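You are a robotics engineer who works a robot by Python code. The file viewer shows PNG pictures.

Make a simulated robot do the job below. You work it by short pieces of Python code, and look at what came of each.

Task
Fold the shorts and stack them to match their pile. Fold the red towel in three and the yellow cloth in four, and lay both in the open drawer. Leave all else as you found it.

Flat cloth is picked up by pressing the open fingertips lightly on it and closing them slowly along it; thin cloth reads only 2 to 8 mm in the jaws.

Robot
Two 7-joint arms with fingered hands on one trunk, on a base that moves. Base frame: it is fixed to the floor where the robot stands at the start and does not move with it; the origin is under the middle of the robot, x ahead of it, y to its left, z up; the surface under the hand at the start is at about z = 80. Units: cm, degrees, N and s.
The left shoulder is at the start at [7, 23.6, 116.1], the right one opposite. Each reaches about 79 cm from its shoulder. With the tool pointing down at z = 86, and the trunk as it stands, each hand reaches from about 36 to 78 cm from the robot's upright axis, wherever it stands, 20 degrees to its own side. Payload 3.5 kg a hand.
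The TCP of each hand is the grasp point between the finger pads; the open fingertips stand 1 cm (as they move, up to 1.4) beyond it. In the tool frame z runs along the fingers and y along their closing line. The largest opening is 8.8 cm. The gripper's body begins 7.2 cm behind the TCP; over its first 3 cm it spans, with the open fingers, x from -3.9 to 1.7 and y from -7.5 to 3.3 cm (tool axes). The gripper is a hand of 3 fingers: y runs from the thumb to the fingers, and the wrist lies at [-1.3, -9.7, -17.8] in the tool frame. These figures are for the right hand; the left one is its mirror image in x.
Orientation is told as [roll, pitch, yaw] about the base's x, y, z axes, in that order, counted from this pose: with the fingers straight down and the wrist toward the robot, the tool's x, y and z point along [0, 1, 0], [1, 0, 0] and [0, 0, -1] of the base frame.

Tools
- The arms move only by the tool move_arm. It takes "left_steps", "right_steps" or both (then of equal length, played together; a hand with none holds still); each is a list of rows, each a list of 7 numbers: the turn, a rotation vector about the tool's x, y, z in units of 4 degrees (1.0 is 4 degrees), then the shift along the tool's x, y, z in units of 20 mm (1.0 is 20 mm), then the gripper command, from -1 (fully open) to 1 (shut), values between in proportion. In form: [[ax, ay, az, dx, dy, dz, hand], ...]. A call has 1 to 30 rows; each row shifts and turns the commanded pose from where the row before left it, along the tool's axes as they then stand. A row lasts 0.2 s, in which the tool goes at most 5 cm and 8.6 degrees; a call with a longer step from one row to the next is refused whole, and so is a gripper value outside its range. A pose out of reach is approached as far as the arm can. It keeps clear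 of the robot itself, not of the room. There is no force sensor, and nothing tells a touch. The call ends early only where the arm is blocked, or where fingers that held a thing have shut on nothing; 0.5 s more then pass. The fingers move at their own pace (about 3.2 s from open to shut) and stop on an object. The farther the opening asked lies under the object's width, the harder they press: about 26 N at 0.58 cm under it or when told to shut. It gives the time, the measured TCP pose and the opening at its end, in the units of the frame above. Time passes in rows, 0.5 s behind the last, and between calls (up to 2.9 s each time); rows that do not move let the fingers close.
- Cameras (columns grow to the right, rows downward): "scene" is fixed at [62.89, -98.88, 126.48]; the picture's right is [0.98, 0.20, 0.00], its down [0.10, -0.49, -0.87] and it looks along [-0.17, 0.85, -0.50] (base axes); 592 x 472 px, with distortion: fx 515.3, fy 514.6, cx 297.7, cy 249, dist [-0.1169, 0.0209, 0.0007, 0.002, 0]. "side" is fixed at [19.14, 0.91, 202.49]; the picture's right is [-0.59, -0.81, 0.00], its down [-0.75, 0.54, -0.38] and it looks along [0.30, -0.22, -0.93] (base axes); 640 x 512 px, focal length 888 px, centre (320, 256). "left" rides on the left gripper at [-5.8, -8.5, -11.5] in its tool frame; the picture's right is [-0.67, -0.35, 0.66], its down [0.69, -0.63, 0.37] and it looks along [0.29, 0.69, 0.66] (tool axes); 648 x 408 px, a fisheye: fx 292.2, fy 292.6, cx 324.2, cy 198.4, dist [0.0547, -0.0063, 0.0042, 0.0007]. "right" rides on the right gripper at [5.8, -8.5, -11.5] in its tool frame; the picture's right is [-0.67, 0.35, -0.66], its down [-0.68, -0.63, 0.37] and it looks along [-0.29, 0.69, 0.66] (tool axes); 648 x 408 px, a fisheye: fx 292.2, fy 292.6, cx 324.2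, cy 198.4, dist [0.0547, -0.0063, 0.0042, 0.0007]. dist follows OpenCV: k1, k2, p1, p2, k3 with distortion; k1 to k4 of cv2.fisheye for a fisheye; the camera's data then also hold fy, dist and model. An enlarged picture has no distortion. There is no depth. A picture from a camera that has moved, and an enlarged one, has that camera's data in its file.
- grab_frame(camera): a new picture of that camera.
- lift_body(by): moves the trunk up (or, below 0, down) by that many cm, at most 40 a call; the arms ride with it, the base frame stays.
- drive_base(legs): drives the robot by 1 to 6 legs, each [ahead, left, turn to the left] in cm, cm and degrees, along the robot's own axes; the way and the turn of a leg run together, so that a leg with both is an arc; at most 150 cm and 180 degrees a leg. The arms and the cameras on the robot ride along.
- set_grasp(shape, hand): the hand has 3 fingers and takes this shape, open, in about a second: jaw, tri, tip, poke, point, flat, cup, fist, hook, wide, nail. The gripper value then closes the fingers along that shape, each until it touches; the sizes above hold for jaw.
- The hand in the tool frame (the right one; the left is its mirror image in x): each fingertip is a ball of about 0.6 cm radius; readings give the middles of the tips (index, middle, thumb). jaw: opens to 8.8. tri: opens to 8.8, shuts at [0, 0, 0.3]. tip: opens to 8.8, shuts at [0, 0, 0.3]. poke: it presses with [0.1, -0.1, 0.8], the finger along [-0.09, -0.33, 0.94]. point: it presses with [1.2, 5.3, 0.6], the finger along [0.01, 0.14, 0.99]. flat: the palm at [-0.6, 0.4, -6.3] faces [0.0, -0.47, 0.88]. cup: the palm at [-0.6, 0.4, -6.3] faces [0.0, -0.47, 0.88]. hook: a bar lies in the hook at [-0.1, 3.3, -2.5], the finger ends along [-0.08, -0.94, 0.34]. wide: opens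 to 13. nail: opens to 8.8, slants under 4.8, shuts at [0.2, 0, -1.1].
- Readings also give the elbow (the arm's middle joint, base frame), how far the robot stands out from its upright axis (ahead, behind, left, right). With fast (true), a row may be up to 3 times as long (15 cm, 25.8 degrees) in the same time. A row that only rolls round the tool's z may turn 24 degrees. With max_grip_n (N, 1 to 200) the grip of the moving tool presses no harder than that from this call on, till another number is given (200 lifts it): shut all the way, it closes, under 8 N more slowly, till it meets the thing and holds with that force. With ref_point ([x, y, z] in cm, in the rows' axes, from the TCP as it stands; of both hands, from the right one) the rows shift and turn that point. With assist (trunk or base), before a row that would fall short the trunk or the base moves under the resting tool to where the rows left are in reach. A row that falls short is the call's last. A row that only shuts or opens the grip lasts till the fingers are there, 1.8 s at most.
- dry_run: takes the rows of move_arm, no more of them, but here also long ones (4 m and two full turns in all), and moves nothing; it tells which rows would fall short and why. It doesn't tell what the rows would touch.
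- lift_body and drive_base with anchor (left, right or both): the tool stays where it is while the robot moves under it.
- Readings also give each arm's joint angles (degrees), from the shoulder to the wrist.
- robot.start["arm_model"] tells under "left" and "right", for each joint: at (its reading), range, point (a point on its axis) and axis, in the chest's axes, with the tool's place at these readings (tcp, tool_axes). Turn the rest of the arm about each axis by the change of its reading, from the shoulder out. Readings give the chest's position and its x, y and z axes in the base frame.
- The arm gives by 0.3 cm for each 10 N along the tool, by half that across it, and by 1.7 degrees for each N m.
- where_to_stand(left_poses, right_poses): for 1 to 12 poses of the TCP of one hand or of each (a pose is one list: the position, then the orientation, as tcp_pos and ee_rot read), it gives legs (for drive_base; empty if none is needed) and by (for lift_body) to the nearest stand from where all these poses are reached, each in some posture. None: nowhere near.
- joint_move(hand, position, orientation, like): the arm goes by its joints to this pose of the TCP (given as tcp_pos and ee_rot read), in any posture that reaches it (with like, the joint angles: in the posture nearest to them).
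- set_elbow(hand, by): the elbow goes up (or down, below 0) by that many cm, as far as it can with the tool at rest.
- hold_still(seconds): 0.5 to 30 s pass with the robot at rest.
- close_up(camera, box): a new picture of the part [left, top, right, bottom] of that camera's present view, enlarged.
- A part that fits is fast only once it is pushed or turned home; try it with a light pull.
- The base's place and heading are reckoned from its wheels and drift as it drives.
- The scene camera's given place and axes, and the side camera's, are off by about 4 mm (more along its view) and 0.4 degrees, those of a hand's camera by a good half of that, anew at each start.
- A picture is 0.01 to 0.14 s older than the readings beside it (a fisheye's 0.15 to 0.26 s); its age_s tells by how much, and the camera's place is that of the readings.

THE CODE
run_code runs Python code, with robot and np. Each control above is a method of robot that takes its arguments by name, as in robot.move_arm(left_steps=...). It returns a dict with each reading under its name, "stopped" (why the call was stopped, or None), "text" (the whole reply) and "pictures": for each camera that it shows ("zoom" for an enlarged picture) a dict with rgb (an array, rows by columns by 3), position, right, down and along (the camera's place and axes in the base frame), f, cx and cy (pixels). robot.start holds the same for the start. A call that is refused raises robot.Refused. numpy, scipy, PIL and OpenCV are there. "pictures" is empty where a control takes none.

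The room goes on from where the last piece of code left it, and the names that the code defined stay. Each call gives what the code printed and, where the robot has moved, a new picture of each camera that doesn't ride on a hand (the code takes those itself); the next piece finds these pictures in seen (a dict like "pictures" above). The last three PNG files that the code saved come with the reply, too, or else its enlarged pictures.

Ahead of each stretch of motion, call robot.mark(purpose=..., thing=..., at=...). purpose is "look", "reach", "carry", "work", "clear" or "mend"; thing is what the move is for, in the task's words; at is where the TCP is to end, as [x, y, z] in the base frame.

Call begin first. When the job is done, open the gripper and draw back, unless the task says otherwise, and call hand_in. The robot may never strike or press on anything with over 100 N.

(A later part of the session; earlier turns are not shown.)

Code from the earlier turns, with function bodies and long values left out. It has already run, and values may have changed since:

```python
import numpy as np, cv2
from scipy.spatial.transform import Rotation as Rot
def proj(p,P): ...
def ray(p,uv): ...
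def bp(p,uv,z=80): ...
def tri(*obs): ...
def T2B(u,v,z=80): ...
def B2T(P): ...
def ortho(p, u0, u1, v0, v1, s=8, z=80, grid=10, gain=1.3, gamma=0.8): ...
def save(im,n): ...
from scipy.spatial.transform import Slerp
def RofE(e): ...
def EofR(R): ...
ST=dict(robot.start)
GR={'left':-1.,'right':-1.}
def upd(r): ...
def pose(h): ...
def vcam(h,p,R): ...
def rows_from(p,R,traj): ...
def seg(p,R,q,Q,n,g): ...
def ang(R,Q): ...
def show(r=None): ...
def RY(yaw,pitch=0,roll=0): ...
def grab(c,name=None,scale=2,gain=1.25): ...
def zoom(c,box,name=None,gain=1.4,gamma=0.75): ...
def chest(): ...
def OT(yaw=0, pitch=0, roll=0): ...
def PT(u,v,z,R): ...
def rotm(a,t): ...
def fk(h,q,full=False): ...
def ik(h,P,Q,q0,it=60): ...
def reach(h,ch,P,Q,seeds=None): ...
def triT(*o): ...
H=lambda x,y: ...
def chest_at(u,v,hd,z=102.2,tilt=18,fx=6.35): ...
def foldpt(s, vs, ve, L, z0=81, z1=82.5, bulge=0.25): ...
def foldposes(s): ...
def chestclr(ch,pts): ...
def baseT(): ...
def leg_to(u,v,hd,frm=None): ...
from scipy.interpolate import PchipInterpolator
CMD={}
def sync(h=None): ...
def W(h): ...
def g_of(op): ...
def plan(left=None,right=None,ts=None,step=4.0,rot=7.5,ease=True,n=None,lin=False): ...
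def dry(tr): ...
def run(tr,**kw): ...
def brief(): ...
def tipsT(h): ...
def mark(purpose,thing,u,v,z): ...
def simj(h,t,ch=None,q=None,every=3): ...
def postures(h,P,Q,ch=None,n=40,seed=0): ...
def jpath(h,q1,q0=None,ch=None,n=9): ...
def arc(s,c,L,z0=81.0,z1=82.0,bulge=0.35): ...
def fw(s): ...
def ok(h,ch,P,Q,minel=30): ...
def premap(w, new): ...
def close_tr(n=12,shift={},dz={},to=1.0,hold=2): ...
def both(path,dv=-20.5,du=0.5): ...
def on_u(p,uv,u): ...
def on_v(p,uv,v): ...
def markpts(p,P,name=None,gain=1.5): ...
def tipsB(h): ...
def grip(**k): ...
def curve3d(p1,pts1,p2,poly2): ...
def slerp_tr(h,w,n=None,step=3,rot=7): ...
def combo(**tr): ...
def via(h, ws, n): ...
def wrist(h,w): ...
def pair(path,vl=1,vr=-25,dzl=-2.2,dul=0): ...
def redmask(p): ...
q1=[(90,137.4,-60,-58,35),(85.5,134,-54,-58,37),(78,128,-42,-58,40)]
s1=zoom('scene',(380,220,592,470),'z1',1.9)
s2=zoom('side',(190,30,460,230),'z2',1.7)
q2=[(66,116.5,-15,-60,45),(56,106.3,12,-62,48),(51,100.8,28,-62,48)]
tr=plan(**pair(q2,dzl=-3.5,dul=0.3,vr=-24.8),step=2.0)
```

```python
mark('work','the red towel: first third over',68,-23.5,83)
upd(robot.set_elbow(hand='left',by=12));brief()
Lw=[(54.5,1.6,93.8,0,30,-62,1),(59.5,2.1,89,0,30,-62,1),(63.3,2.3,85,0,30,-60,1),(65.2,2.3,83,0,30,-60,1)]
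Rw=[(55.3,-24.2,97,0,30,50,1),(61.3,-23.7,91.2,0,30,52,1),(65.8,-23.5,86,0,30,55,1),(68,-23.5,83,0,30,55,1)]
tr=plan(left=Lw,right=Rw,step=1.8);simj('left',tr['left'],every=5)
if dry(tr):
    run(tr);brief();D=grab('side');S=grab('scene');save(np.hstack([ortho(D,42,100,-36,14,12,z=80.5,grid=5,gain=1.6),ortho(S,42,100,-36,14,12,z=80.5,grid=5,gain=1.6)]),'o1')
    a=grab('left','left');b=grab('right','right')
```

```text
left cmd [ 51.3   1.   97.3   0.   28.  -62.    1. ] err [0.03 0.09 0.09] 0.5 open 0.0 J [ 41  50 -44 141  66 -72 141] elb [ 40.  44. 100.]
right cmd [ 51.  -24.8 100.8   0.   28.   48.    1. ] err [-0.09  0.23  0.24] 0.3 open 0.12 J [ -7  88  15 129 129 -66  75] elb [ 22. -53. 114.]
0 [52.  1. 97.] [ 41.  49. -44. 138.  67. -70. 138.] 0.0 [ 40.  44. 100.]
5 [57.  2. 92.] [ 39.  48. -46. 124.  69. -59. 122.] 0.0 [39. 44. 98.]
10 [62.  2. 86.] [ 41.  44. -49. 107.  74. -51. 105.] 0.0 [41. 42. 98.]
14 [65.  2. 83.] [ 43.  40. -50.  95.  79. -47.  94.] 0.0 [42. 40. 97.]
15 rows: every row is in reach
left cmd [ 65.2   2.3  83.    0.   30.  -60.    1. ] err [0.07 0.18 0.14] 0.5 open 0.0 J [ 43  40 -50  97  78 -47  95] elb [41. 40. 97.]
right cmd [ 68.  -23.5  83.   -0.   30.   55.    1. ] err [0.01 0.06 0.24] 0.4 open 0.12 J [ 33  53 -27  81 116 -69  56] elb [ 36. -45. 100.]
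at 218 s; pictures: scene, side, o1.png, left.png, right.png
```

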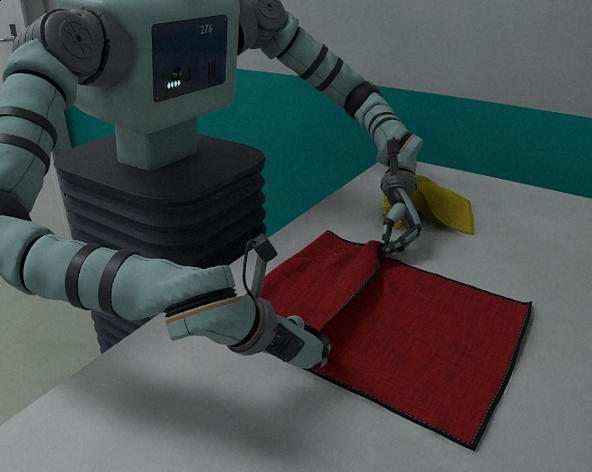

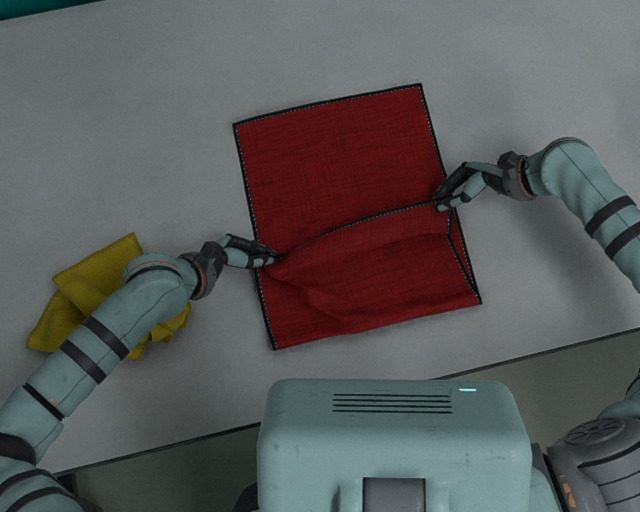

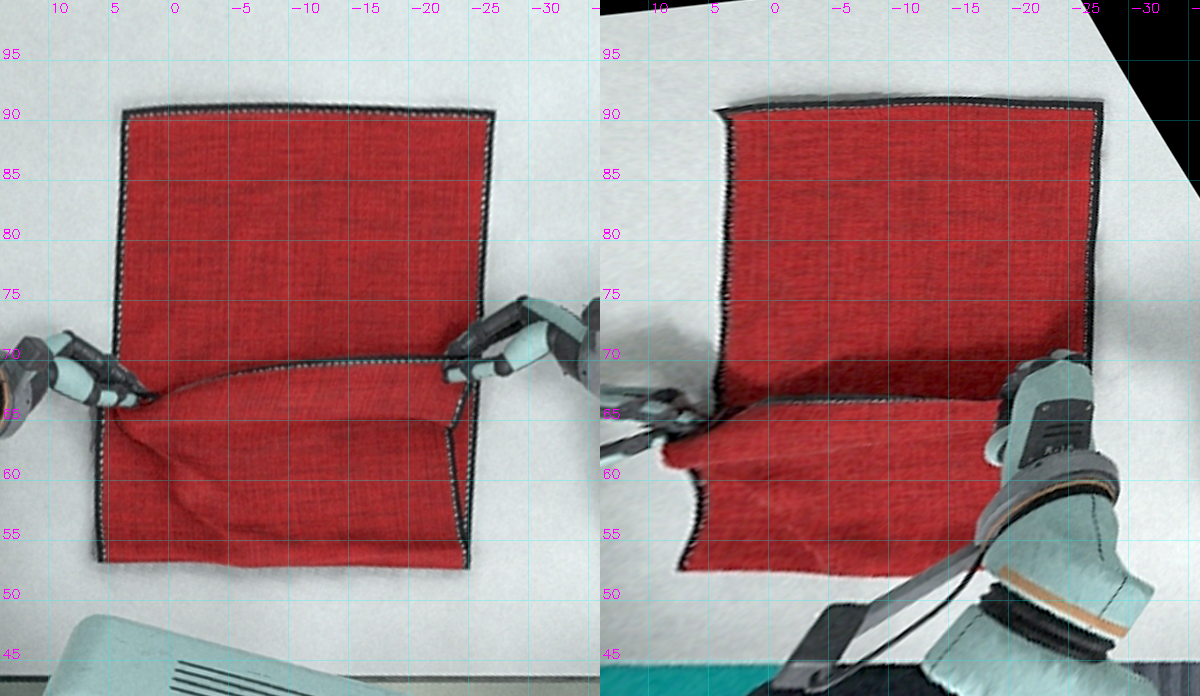

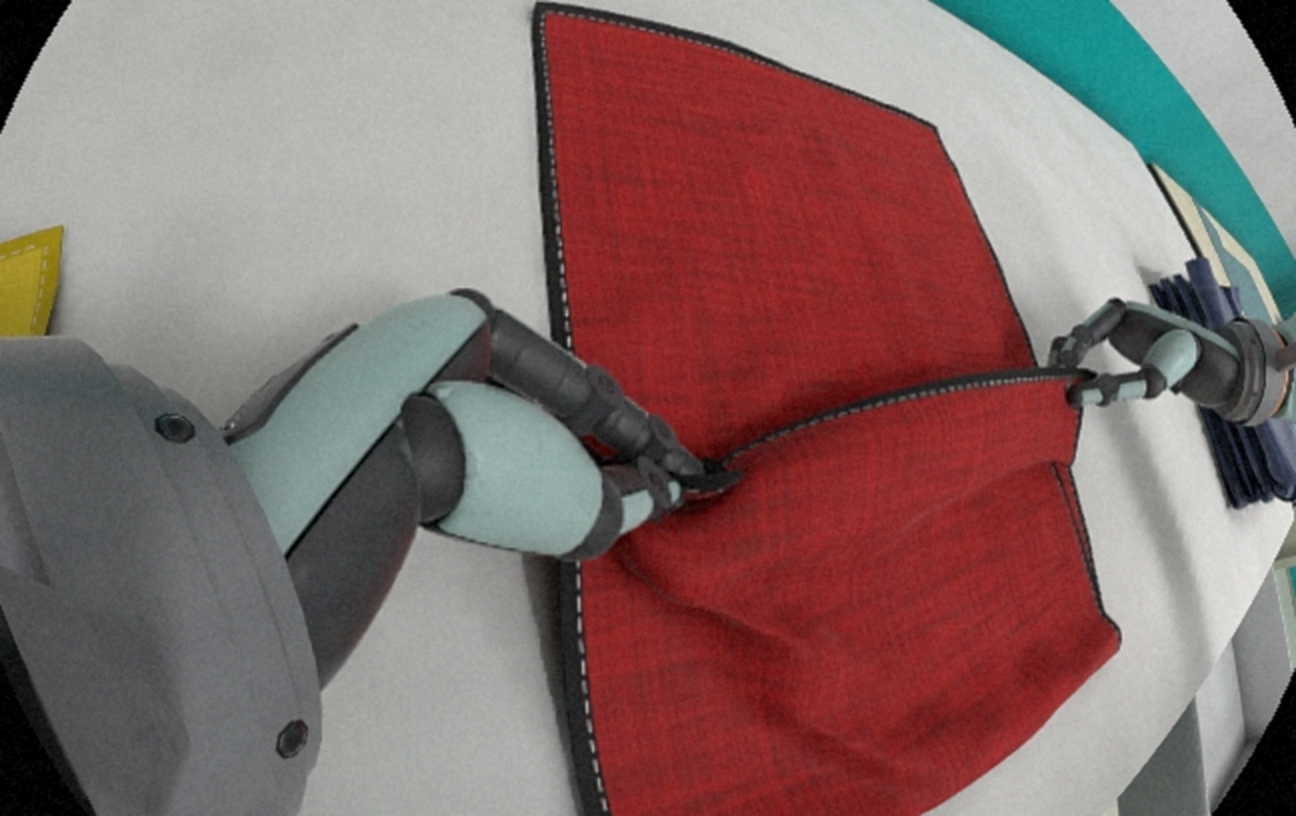

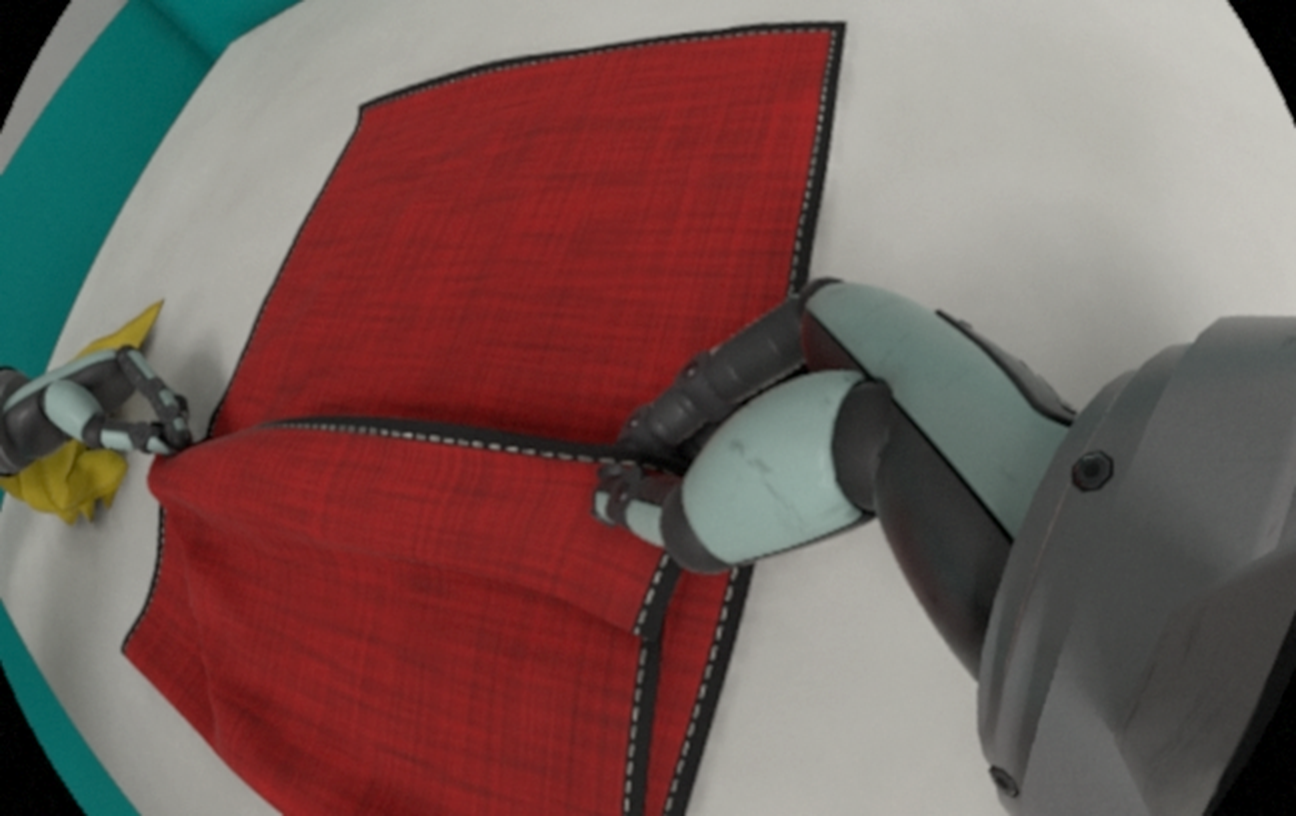

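```python
tr={'left':via('left',[(67,2.4,83.8,27,34,-68,1),(68.8,2.6,84.4,55,38,-75,1)],11),'right':via('right',[(68.5,-23.8,83,0,32,55,1),(69,-24.1,83,0,35,55,1)],11)}
print(wrist('left',(68.8,2.6,84.4,55,38,-75)));simj('left',tr['left'],every=5)
if dry(tr):
    run(tr);brief();s2=zoom('side',(200,170,500,370),'z2',1.7);a=grab('left','left');s1=zoom('scene',(310,200,450,310),'z1',1.9)
```

```text
[51.2  8.1 93. ]
0 [65.  2. 83.] [ 42.  39. -49.  97.  74. -47.  99.] 0.0 [41. 40. 97.]
5 [67.  2. 84.] [ 26.  25. -37. 106.  34. -58. 141.] 0.0 [35. 35. 89.]
10 [69.  3. 84.] [ 17.   3. -30. 105.  -0. -68. 164.] 0.0 [29. 25. 86.]
11 rows: every row is in reach
left cmd [ 68.8   2.6  84.4  55.   38.  -75.    1. ] err [0.09 0.15 0.13] 0.5 open 0.0 J [ 15   0 -28 106  -1 -68 160] elb [28. 23. 86.]
right cmd [ 69.  -24.1  83.    0.   35.   55.    1. ] err [-0.05  0.09  0.18] 0.1 open 0.12 J [ 37  53 -30  75 120 -74  58] elb [ 38. -44. 100.]
at 222 s; pictures: scene, side, z2.png, left.png, z1.png
```

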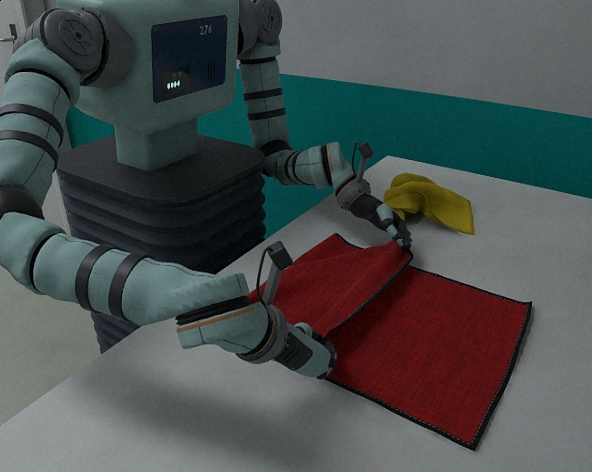

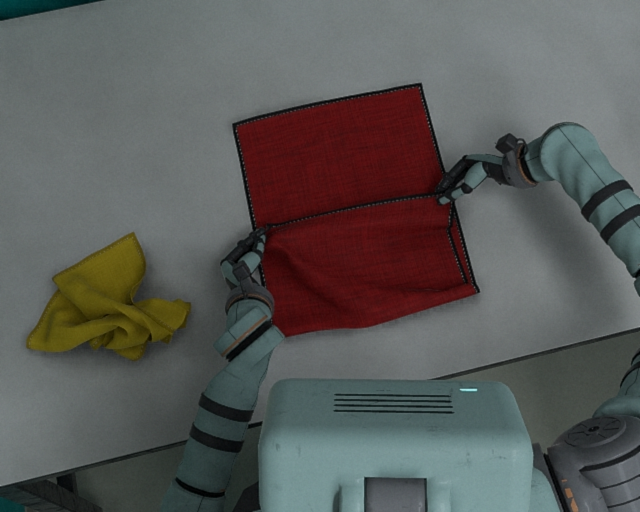

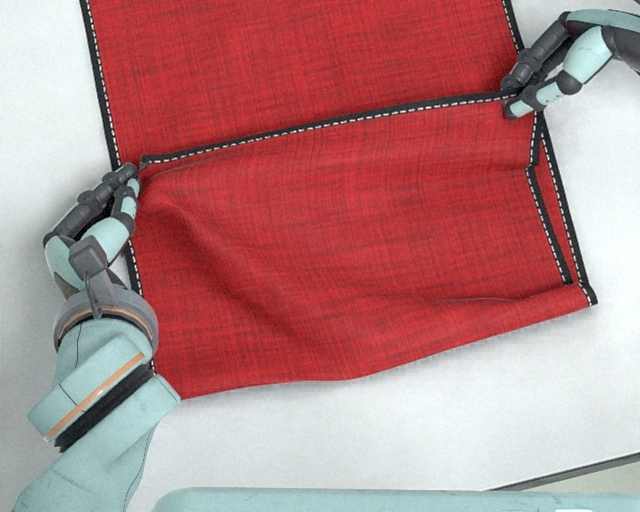

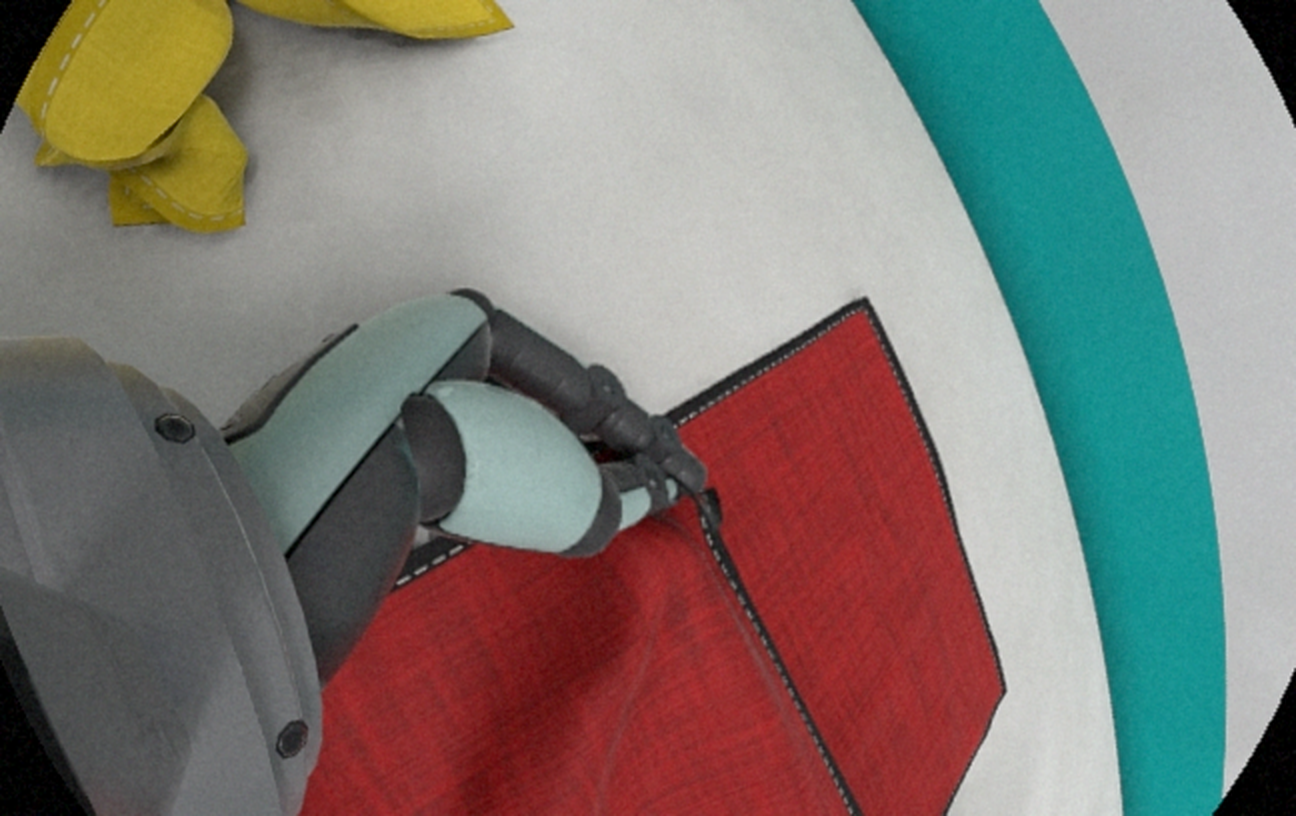

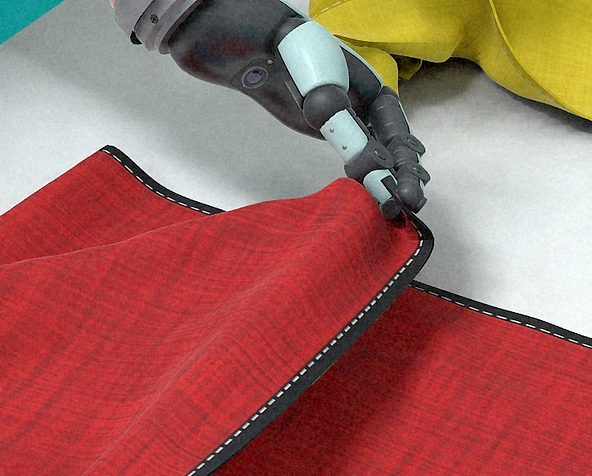

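```python
mark('clear','the red towel',69,-30,87)
Lw=[(68.2,2.6,83.9,52,38,-72,1),(68,3.0,84.3,50,38,-72,g_of(1.6)),(67.2,4.8,85,45,36,-70,g_of(3.2)),(67,9,88,30,28,-58,g_of(4.5)),(72,11,93,10,10,-35,g_of(5.5))]
Rw=[(68.3,-24,82.6,0,35,55,1),(68.2,-24.3,83,0,35,55,g_of(1.6)),(68.2,-26,83.8,0,33,55,g_of(3.2)),(69,-30,87,0,26,48,g_of(4.5)),(74,-32,93,0,10,30,g_of(5.5))]
tr={'left':via('left',Lw,20),'right':via('right',Rw,20)}
if dry(tr):
    run(tr);brief();s2=zoom('side',(200,60,500,370),'z2',1.7);s1=zoom('scene',(200,200,450,400),'z1',1.9);a=grab('left','left')
```

```text
20 rows: every row is in reach
Traceback (most recent call last):
  File "code91", line 7, in <module>
    run(tr);brief();s2=zoom('side',(200,60,500,370),'z2',1.7);s1=zoom('scene',(200,200,450,400),'z1',1.9);a=grab('left','left')
    ~~~^^^^
  File "code20", line 44, in run
    r=upd(robot.move_arm(**{h+'_steps':rows_from(*CMD[h],t[i:j]) for h,t in tr.items()},**kw))
          ~~~~~~~~~~~~~~^^^^^^^^^^^^^^^^^^^^^^^^^^^^^^^^^^^^^^^^^^^^^^^^^^^^^^^^^^^^^^^^^^^^^
Refused: row 17 steps farther than a row can; nothing moved
at 222 s; pictures: scene, side
```

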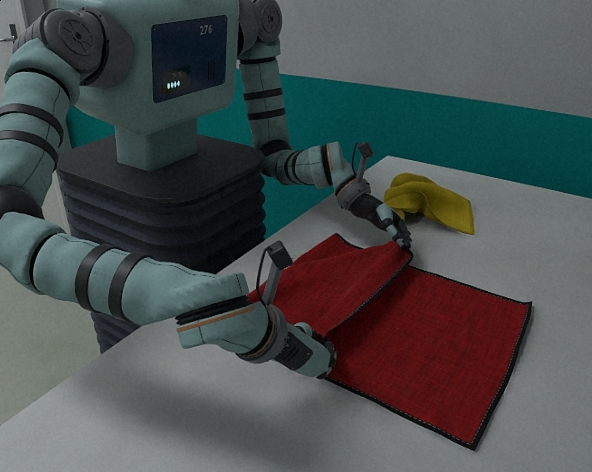

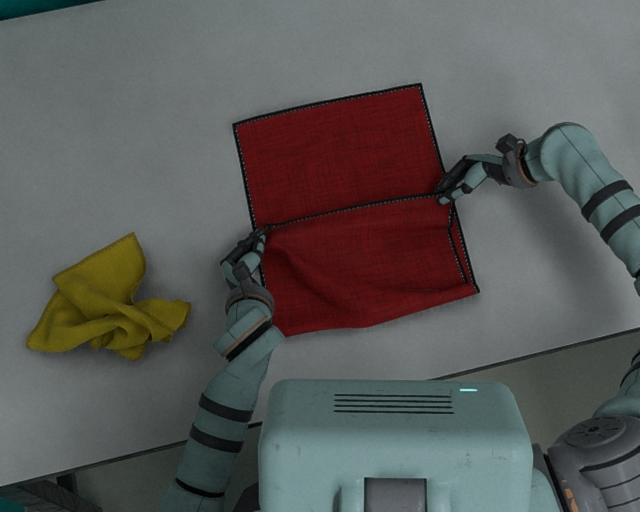

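```python
def via(h,ws,ns):
    # ns: rows per leg (list) ; pchip positions, slerp orientations
    P=np.array([B2T(CMD[h][0])]+[w[:3] for w in ws],float);Rs=[CMD[h][1]]+[OT(*w[3:6]) for w in ws];G=[GR[h]]+[w[6] for w in ws]
    k=np.r_[0,np.cumsum(ns)].astype(float);ts=np.arange(1,k[-1]+1)
    F=PchipInterpolator(k,P);s=Slerp(k,Rot.from_matrix(Rs))
    out=[(T2B(*F(t)),s(t).as_matrix(),float(np.interp(t,k,G))) for t in ts]
    rr=np.array(rows_from(*CMD[h],out));assert np.linalg.norm(rr[:,:3],axis=1).max()<2.14 and np.linalg.norm(rr[:,3:6],axis=1).max()<2.49,('step',np.linalg.norm(rr[:,:3],axis=1).round(1),np.linalg.norm(rr[:,3:6],axis=1).round(1))
    return out
ns=[2,3,3,4,6]
tr={'left':via('left',Lw,ns),'right':via('right',Rw,ns)}
run(tr);brief();s2=zoom('side',(200,60,500,370),'z2',1.7);s1=zoom('scene',(200,200,450,400),'z1',1.9);a=grab('left','left')
```

```text
left cmd [ 72.   11.   93.   10.   10.  -35.   -0.2] err [0.04 0.17 0.23] 0.4 open 5.38 J [ 47  42 -30 105  72 -85 100] elb [ 43.  40. 100.]
right cmd [ 74.  -32.   93.    0.   10.   30.   -0.2] err [-0.03  0.03  0.17] 0.3 open 5.46 J [ 44  63 -24  82 107 -75  47] elb [ 38. -47. 106.]
at 228 s; pictures: scene, side, z2.png, z1.png, left.png
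```

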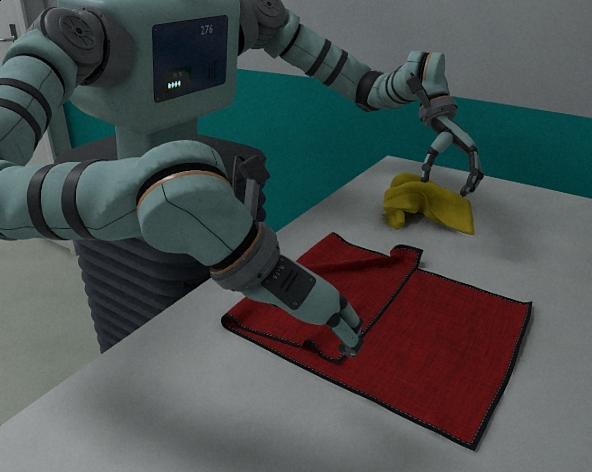

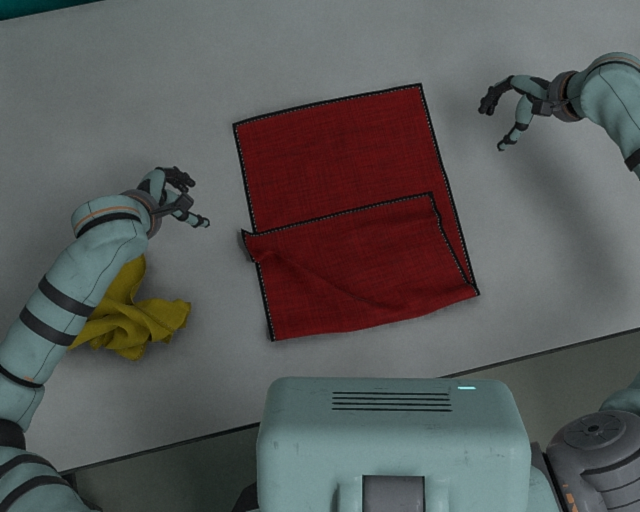

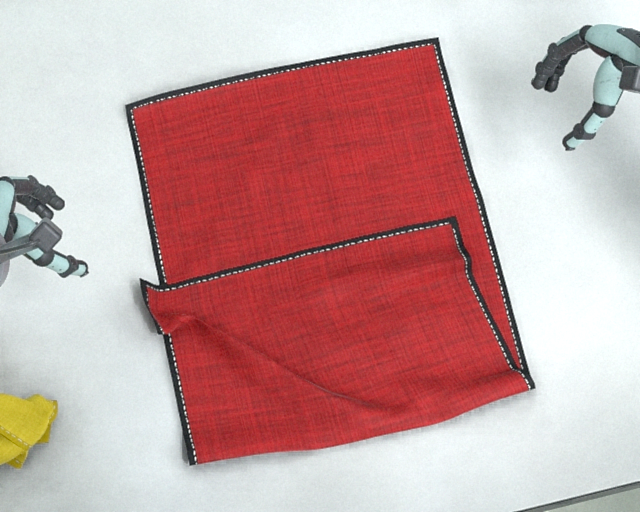

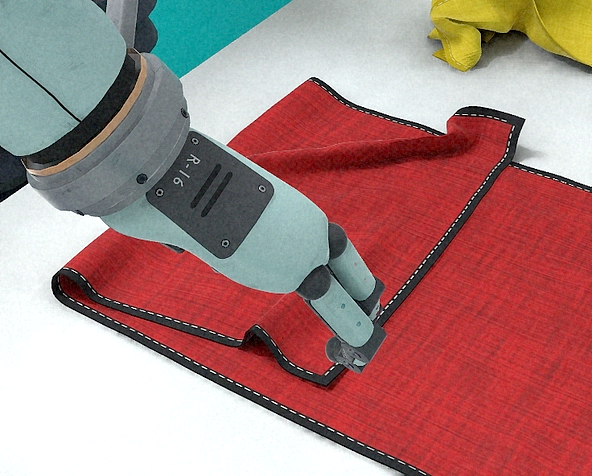

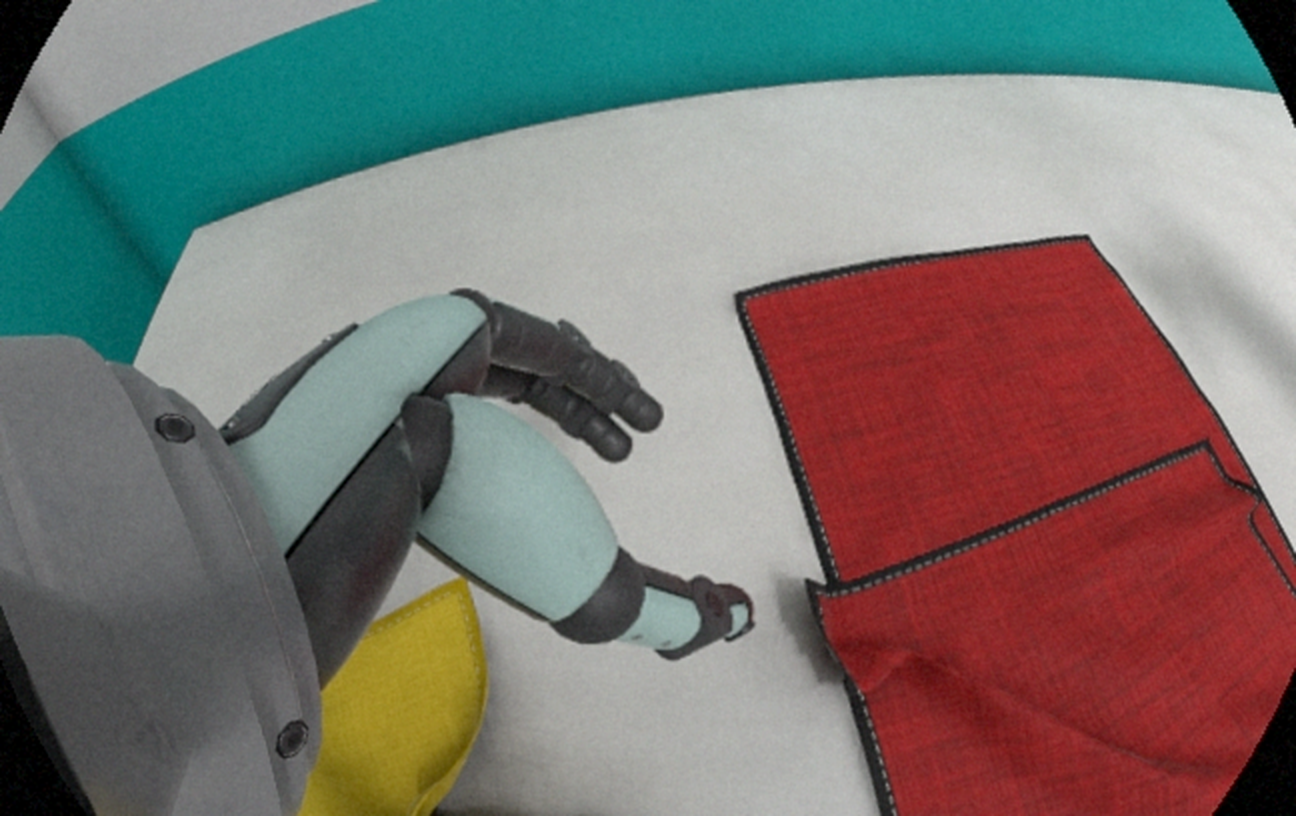

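```python
save(ortho(s2,48,96,-32,12,18,z=80.4,grid=5,gain=1.6),'o1')
print(triT((s2,(141,279)),(s1,(526,119))),triT((s2,(456,216)),(s1,(328,387))),triT((s2,(191,465)),(s1,(313,77))))
b=grab('right')
print('far corners by hands',B2T(bp(a,[H(735,294)],80.5)),B2T(bp(s2,[(125,105),(439,38)],80.4)))
save(ortho(b,60,96,-32,12,18,z=80.3,grid=5,gain=1.6),'o2')
```

```text
([71.8, 6.3, 82.7], [0.19, 0.19]) ([72.1, -23.5, 80.0], [0.17, 0.17]) ([54.3, 5.8, 81.3], [0.2, 0.2])
far corners by hands [[91.1   3.49 80.5 ]] [[ 90.83   3.78  80.4 ]
 [ 90.68 -27.49  80.4 ]]
at 228 s; pictures: o1.png, o2.png
```

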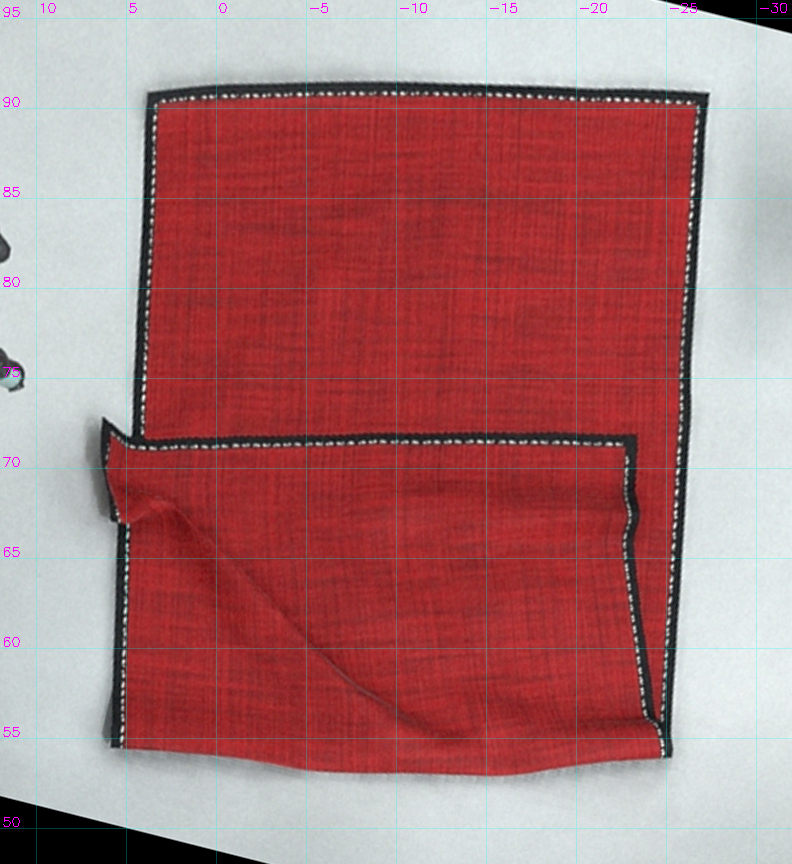

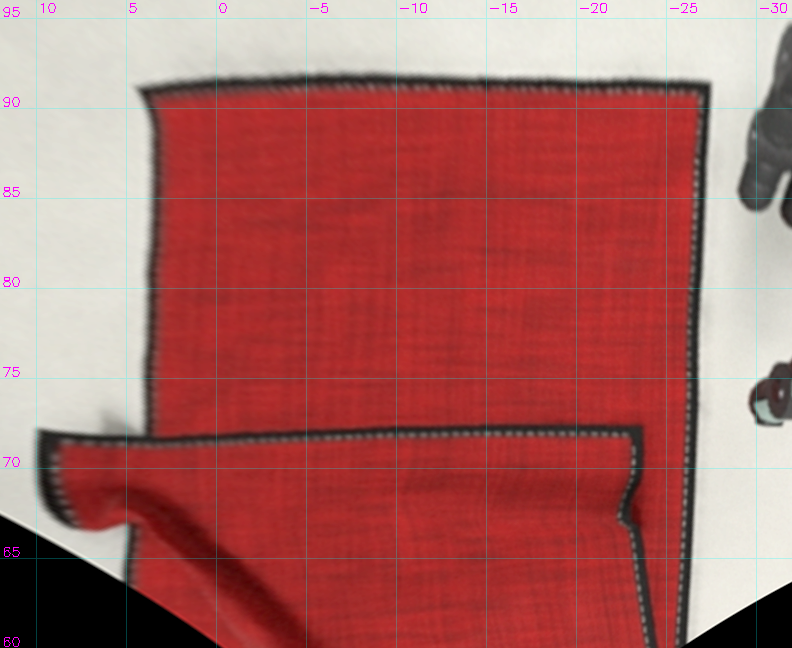

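```python
print(triT((s2,(471,261)),(s1,(253,326))))
mark('mend','the red towel: straighten the first flap',67.2,-22.2,81.6)
tr=plan(right=[(68,-24,85,0,0,15,g_of(3.4)),(67.1,-22.2,81.55,0,0,10,g_of(3.4))],step=2.0)
if dry(tr):
    run(tr);brief();print(tipsT('right'));s1=zoom('scene',(260,300,370,385),'z1',1.9);s3=zoom('right',(230,150,400,340),'z3',1.7)
```

```text
([66.8, -23.0, 81.6], [0.24, 0.24])
10 rows: every row is in reach
left cmd [ 72.   11.   93.   10.   10.  -35.   -0.2] err [0.03 0.23 0.22] 0.3 open 5.38 J [ 47  42 -30 105  72 -85 100] elb [ 43.  40. 100.]
right cmd [ 67.1 -22.2  81.6   0.    0.   10.    0.2] err [0.03 0.09 0.23] 0.1 open 3.55 J [ 31  54 -34 110  56 -73  73] elb [ 35. -45.  99.]
[[ 69.43 -21.64  81.59]
 [ 69.49 -22.89  81.31]
 [ 64.82 -22.06  81.59]]
at 230 s; pictures: scene, side, z1.png, z3.png
```

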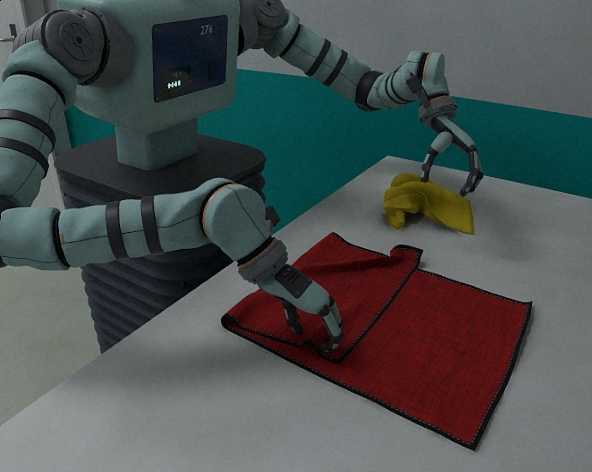

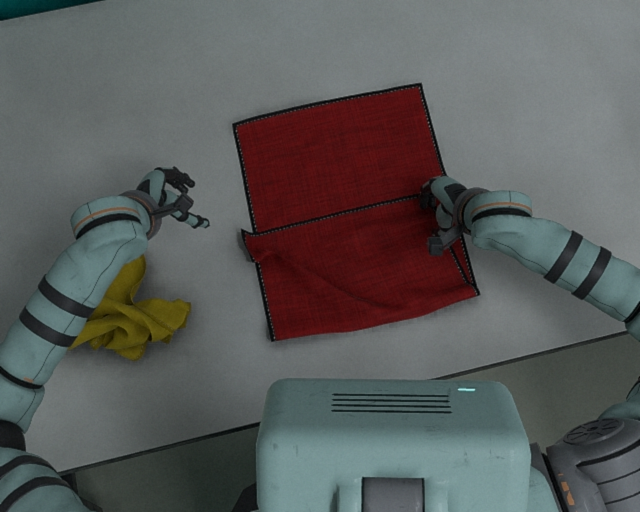

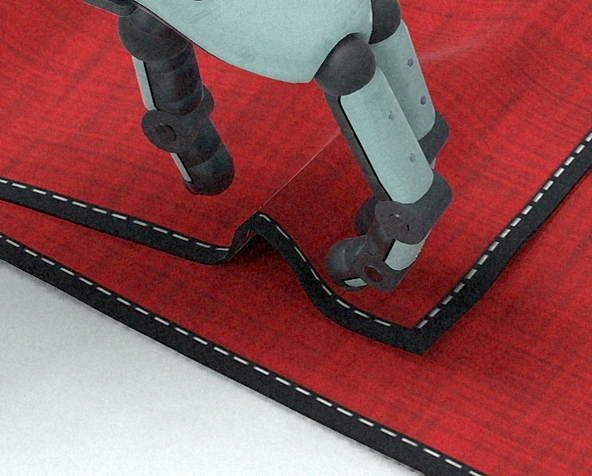

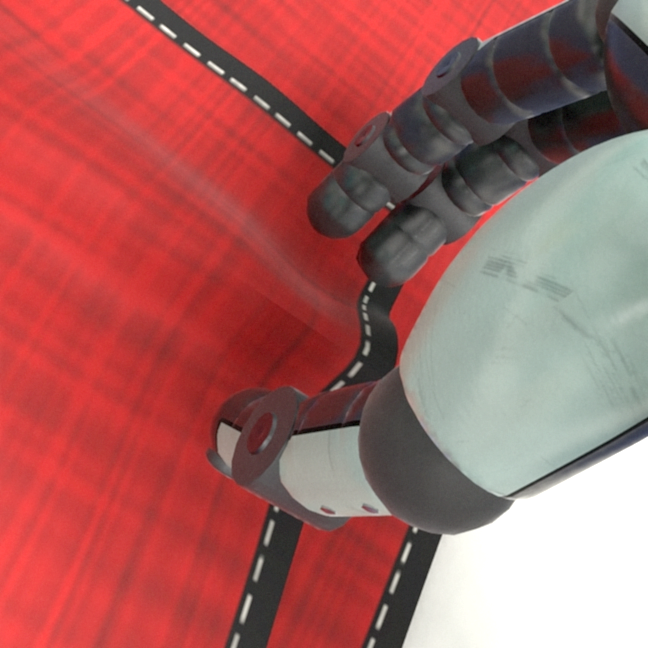

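```python
run(plan(right=[(67.0,-22.0,81.15,0,0,5,g_of(2.5))],n=2));grip(right=1);print(ST['right_opening'],tipsT('right'))
run(plan(right=[(67.1,-22.5,82.0,0,0,5,1),(67.4,-24.8,82.2,0,0,5,1)],step=0.8));brief()
s1=zoom('scene',(200,200,450,400),'z1',1.9);s2=zoom('side',(200,60,500,370),'z2',1.7)
```

```text
0.0 [[ 67.3  -21.29  80.99]
 [ 67.27 -22.71  81.02]
 [ 66.53 -21.85  81.16]]
left cmd [ 72.   11.   93.   10.   10.  -35.   -0.2] err [0.02 0.22 0.22] 0.3 open 5.38 J [ 47  42 -30 105  72 -85 100] elb [ 43.  40. 100.]
right cmd [ 67.4 -24.8  82.2   0.    0.    5.    1. ] err [-0.04  0.11  0.23] 0.2 open 0.0 J [ 31  56 -34 110  56 -76  72] elb [ 35. -46. 100.]
at 236 s; pictures: scene, side, z1.png, z2.png
```

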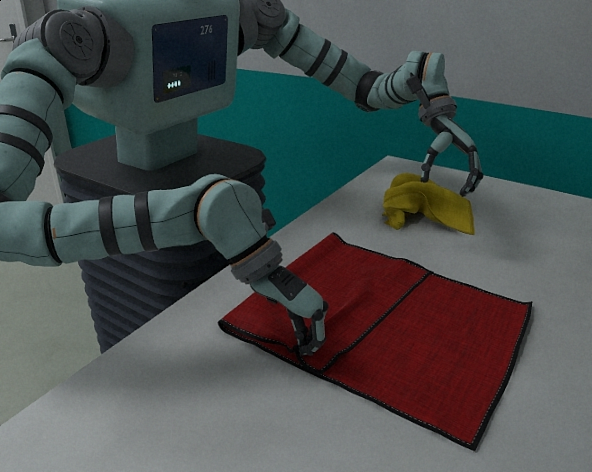

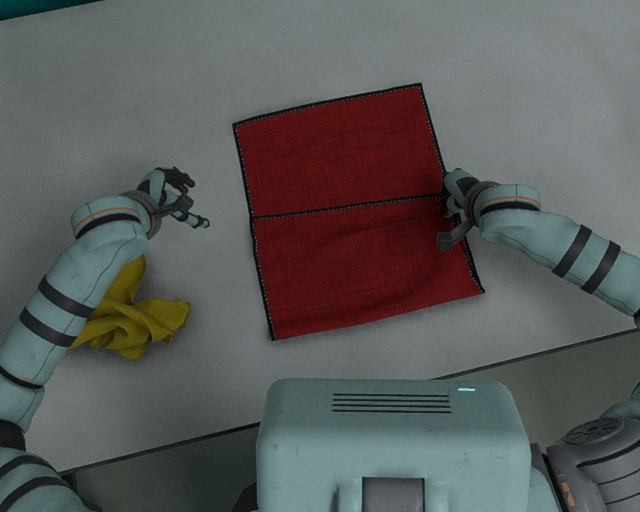

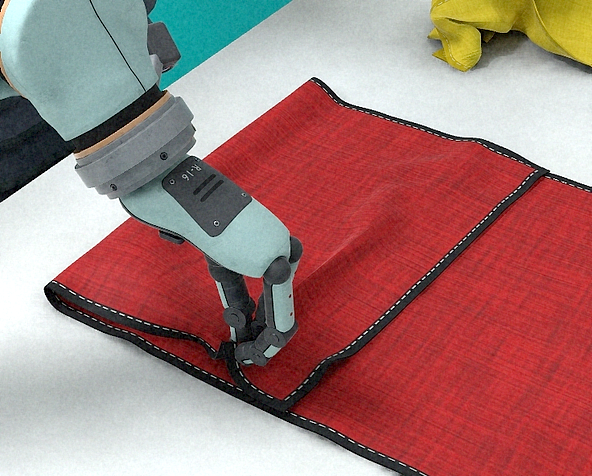

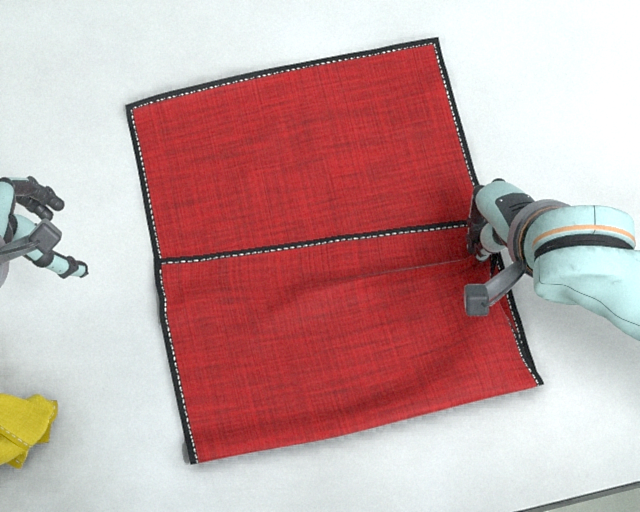

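```python
g45=g_of(4.5)
mark('clear','the red towel',72,-26,89)
tr={'right':via('right',[(67.5,-24.8,81.8,0,0,5,g_of(1.2)),(67.7,-24.8,82.4,0,0,5,g_of(3)),(68.5,-25,85.5,0,0,7,g_of(4.3)),(78,-25.5,89,0,0,12,g45)],[2,4,3,5]),
    'left':via('left',[(73,10,93,9,9,-34,g_of(5.5)),(79,4,89,0,0,-22,g_of(5.5))],[4,10])}
if dry(tr):
    run(tr);mark('reach','the red towel: far corners',89,-25.5,84)
    r=upd(robot.lift_body(by=-9,anchor='both'));print(r['stopped'],r['chest position']);sync();brief()
    tr=plan(left=[(86,2.5,86.5,0,0,-20,g45),(89.3,1.7,83.3,0,0,-18,g45)],right=[(86,-25.4,86.5,0,0,14,g45),(89.5,-25.3,83.3,0,0,14,g45)],step=2.5)
    t2=plan(left=[(86,2.5,86.5,0,0,-20,g45),(90,1.7,80.6,0,0,-18,g45)],right=[(86,-25.4,86.5,0,0,14,g45),(90,-25.3,80.6,0,0,14,g45)],step=2.5)
    if dry(t2):
        run(tr);brief();a=grab('left');b=grab('right');print(ST['left_fingertips'],ST['right_fingertips'])
        save(np.hstack([ortho(a,82,96,-6,8,35,z=80.5,grid=2,gain=1.6),ortho(b,82,96,-32,-18,35,z=80.4,grid=2,gain=1.6)]),'o1')
        s1=zoom('scene',(440,260,580,470),'z1',1.9)
```

```text
14 rows: every row is in reach
None [20.36, -7.14, 105.87]
left cmd [ 79.1   4.2  89.3   0.4  -0.3 -22.   -0.2] err [0. 0. 0.] 0.0 open 5.38 J [ 71  34 -35  97  71 -96  94] elb [54. 33. 94.]
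right cmd [ 78.  -25.4  89.4   0.   -0.1  12.1  -0. ] err [0. 0. 0.] 0.0 open 4.37 J [ 58  64 -26 101  87 -88  69] elb [ 45. -46.  98.]
8 rows: every row is in reach
left cmd [ 89.3   1.7  83.3   0.    0.  -18.   -0. ] err [ 0.03 -0.03 -0.13] 0.2 open 4.37 J [ 81  20 -39  56  61 -74  68] elb [56. 25. 96.]
right cmd [ 89.5 -25.3  83.3   0.    0.   14.   -0. ] err [ 0.   -0.04 -0.12] 0.3 open 4.37 J [ 70  45 -29  63  78 -74  44] elb [ 52. -37.  96.]
[[-0.52, 2.8, 0.27], [0.93, 2.79, 0.32], [0.03, -2.92, 0.26]] [[0.47, 2.83, 0.39], [-0.92, 2.82, 0.3], [0.0, -2.93, 0.27]]
at 243 s; pictures: scene, side, o1.png, z1.png
```

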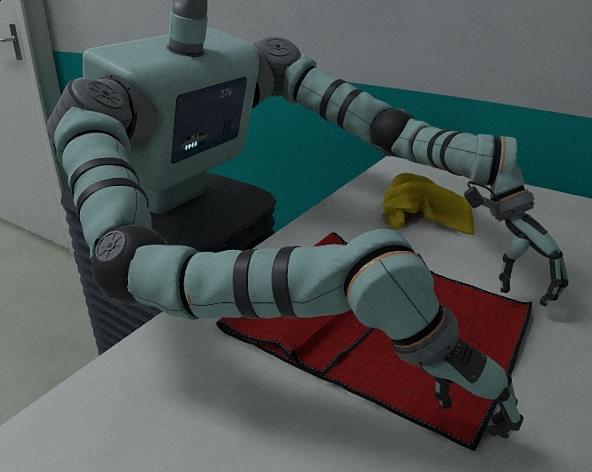

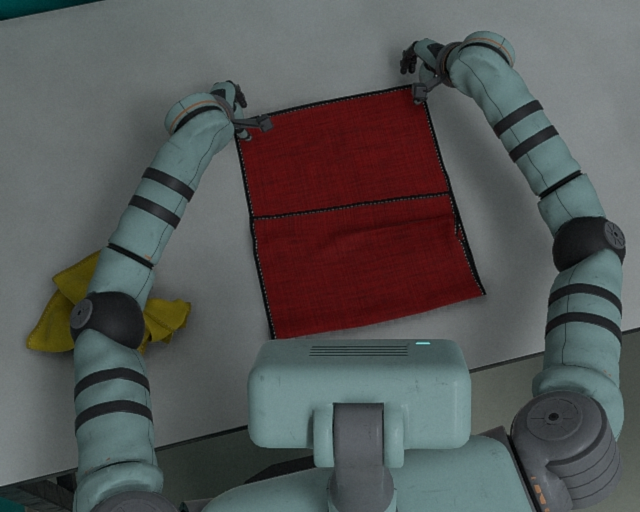

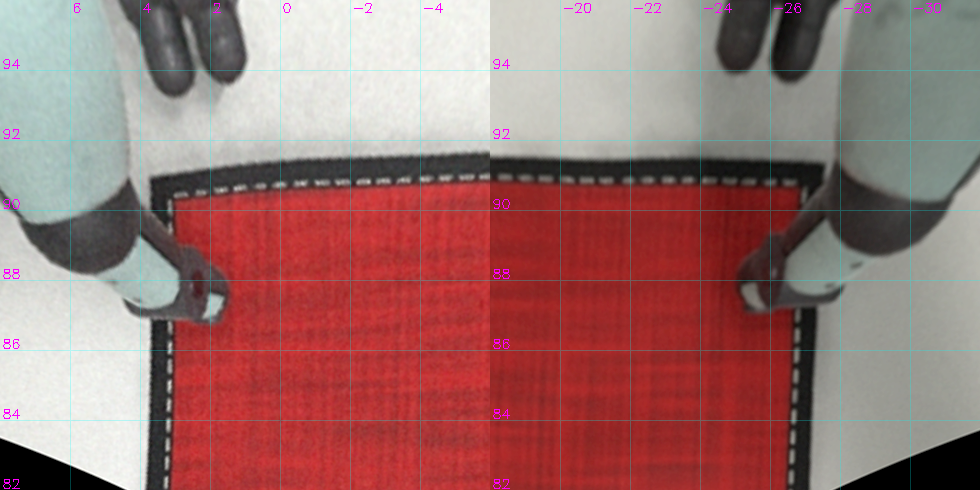

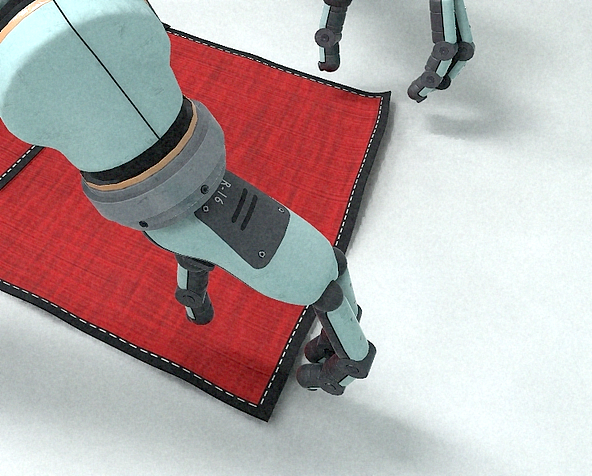

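```python
g35=g_of(3.5)
run(plan(left=[(90.2,1.7,81.7,0,-2,-12,g35),(90.2,1.7,80.85,0,-2,-12,g35)],right=[(90.5,-25.4,81.7,0,-2,10,g35),(90.5,-25.4,80.85,0,-2,10,g35)],step=0.8));brief();print(tipsT('left'),tipsT('right'))
tr=close_tr(7,{'left':-1.0,'right':-1.0},{'left':-.1,'right':-.1},hold=0);run(tr);grip(left=1,right=1);brief();print(tipsT('left'),tipsT('right'))
z1=zoom('left',(260,160,420,320),'z1',1.6);z2=zoom('right',(230,160,390,320),'z2',1.8);s1=zoom('scene',(440,260,580,470),'z3',1.9)
```

```text
left cmd [ 90.2   1.7  80.8   0.   -2.  -12.    0.2] err [ 0.06 -0.04  0.29] 0.4 open 3.39 J [ 83  17 -42  49  56 -70  66] elb [56. 23. 96.]
right cmd [ 90.5 -25.4  80.8   0.   -2.   10.    0.2] err [-0.01 -0.02  0.19] 0.2 open 3.43 J [ 70  43 -31  59  72 -69  41] elb [ 52. -36.  96.]
[[92.55  1.03 80.93]
 [92.6   2.46 80.73]
 [88.12  1.68 80.85]] [[ 92.76 -24.89  80.94]
 [ 92.81 -26.29  80.69]
 [ 88.38 -25.4   80.75]]
left cmd [ 89.2   1.7  80.8   0.   -2.  -12.    1. ] err [0.06 0.06 0.19] 0.3 open 0.35 J [ 81  19 -42  55  55 -73  69] elb [56. 24. 96.]
right cmd [ 89.5 -25.4  80.8   0.   -2.   10.    1. ] err [ 0.08 -0.06  0.04] 0.2 open 0.35 J [ 68  44 -31  63  72 -70  44] elb [ 51. -37.  95.]
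[[89.85  1.14 80.84]
 [89.71  2.6  80.71]
 [89.47  1.6  81.08]] [[ 90.03 -24.84  80.74]
 [ 90.   -26.39  80.66]
 [ 90.08 -25.55  81.12]]
at 248 s; pictures: scene, side, z1.png, z2.png, z3.png
```

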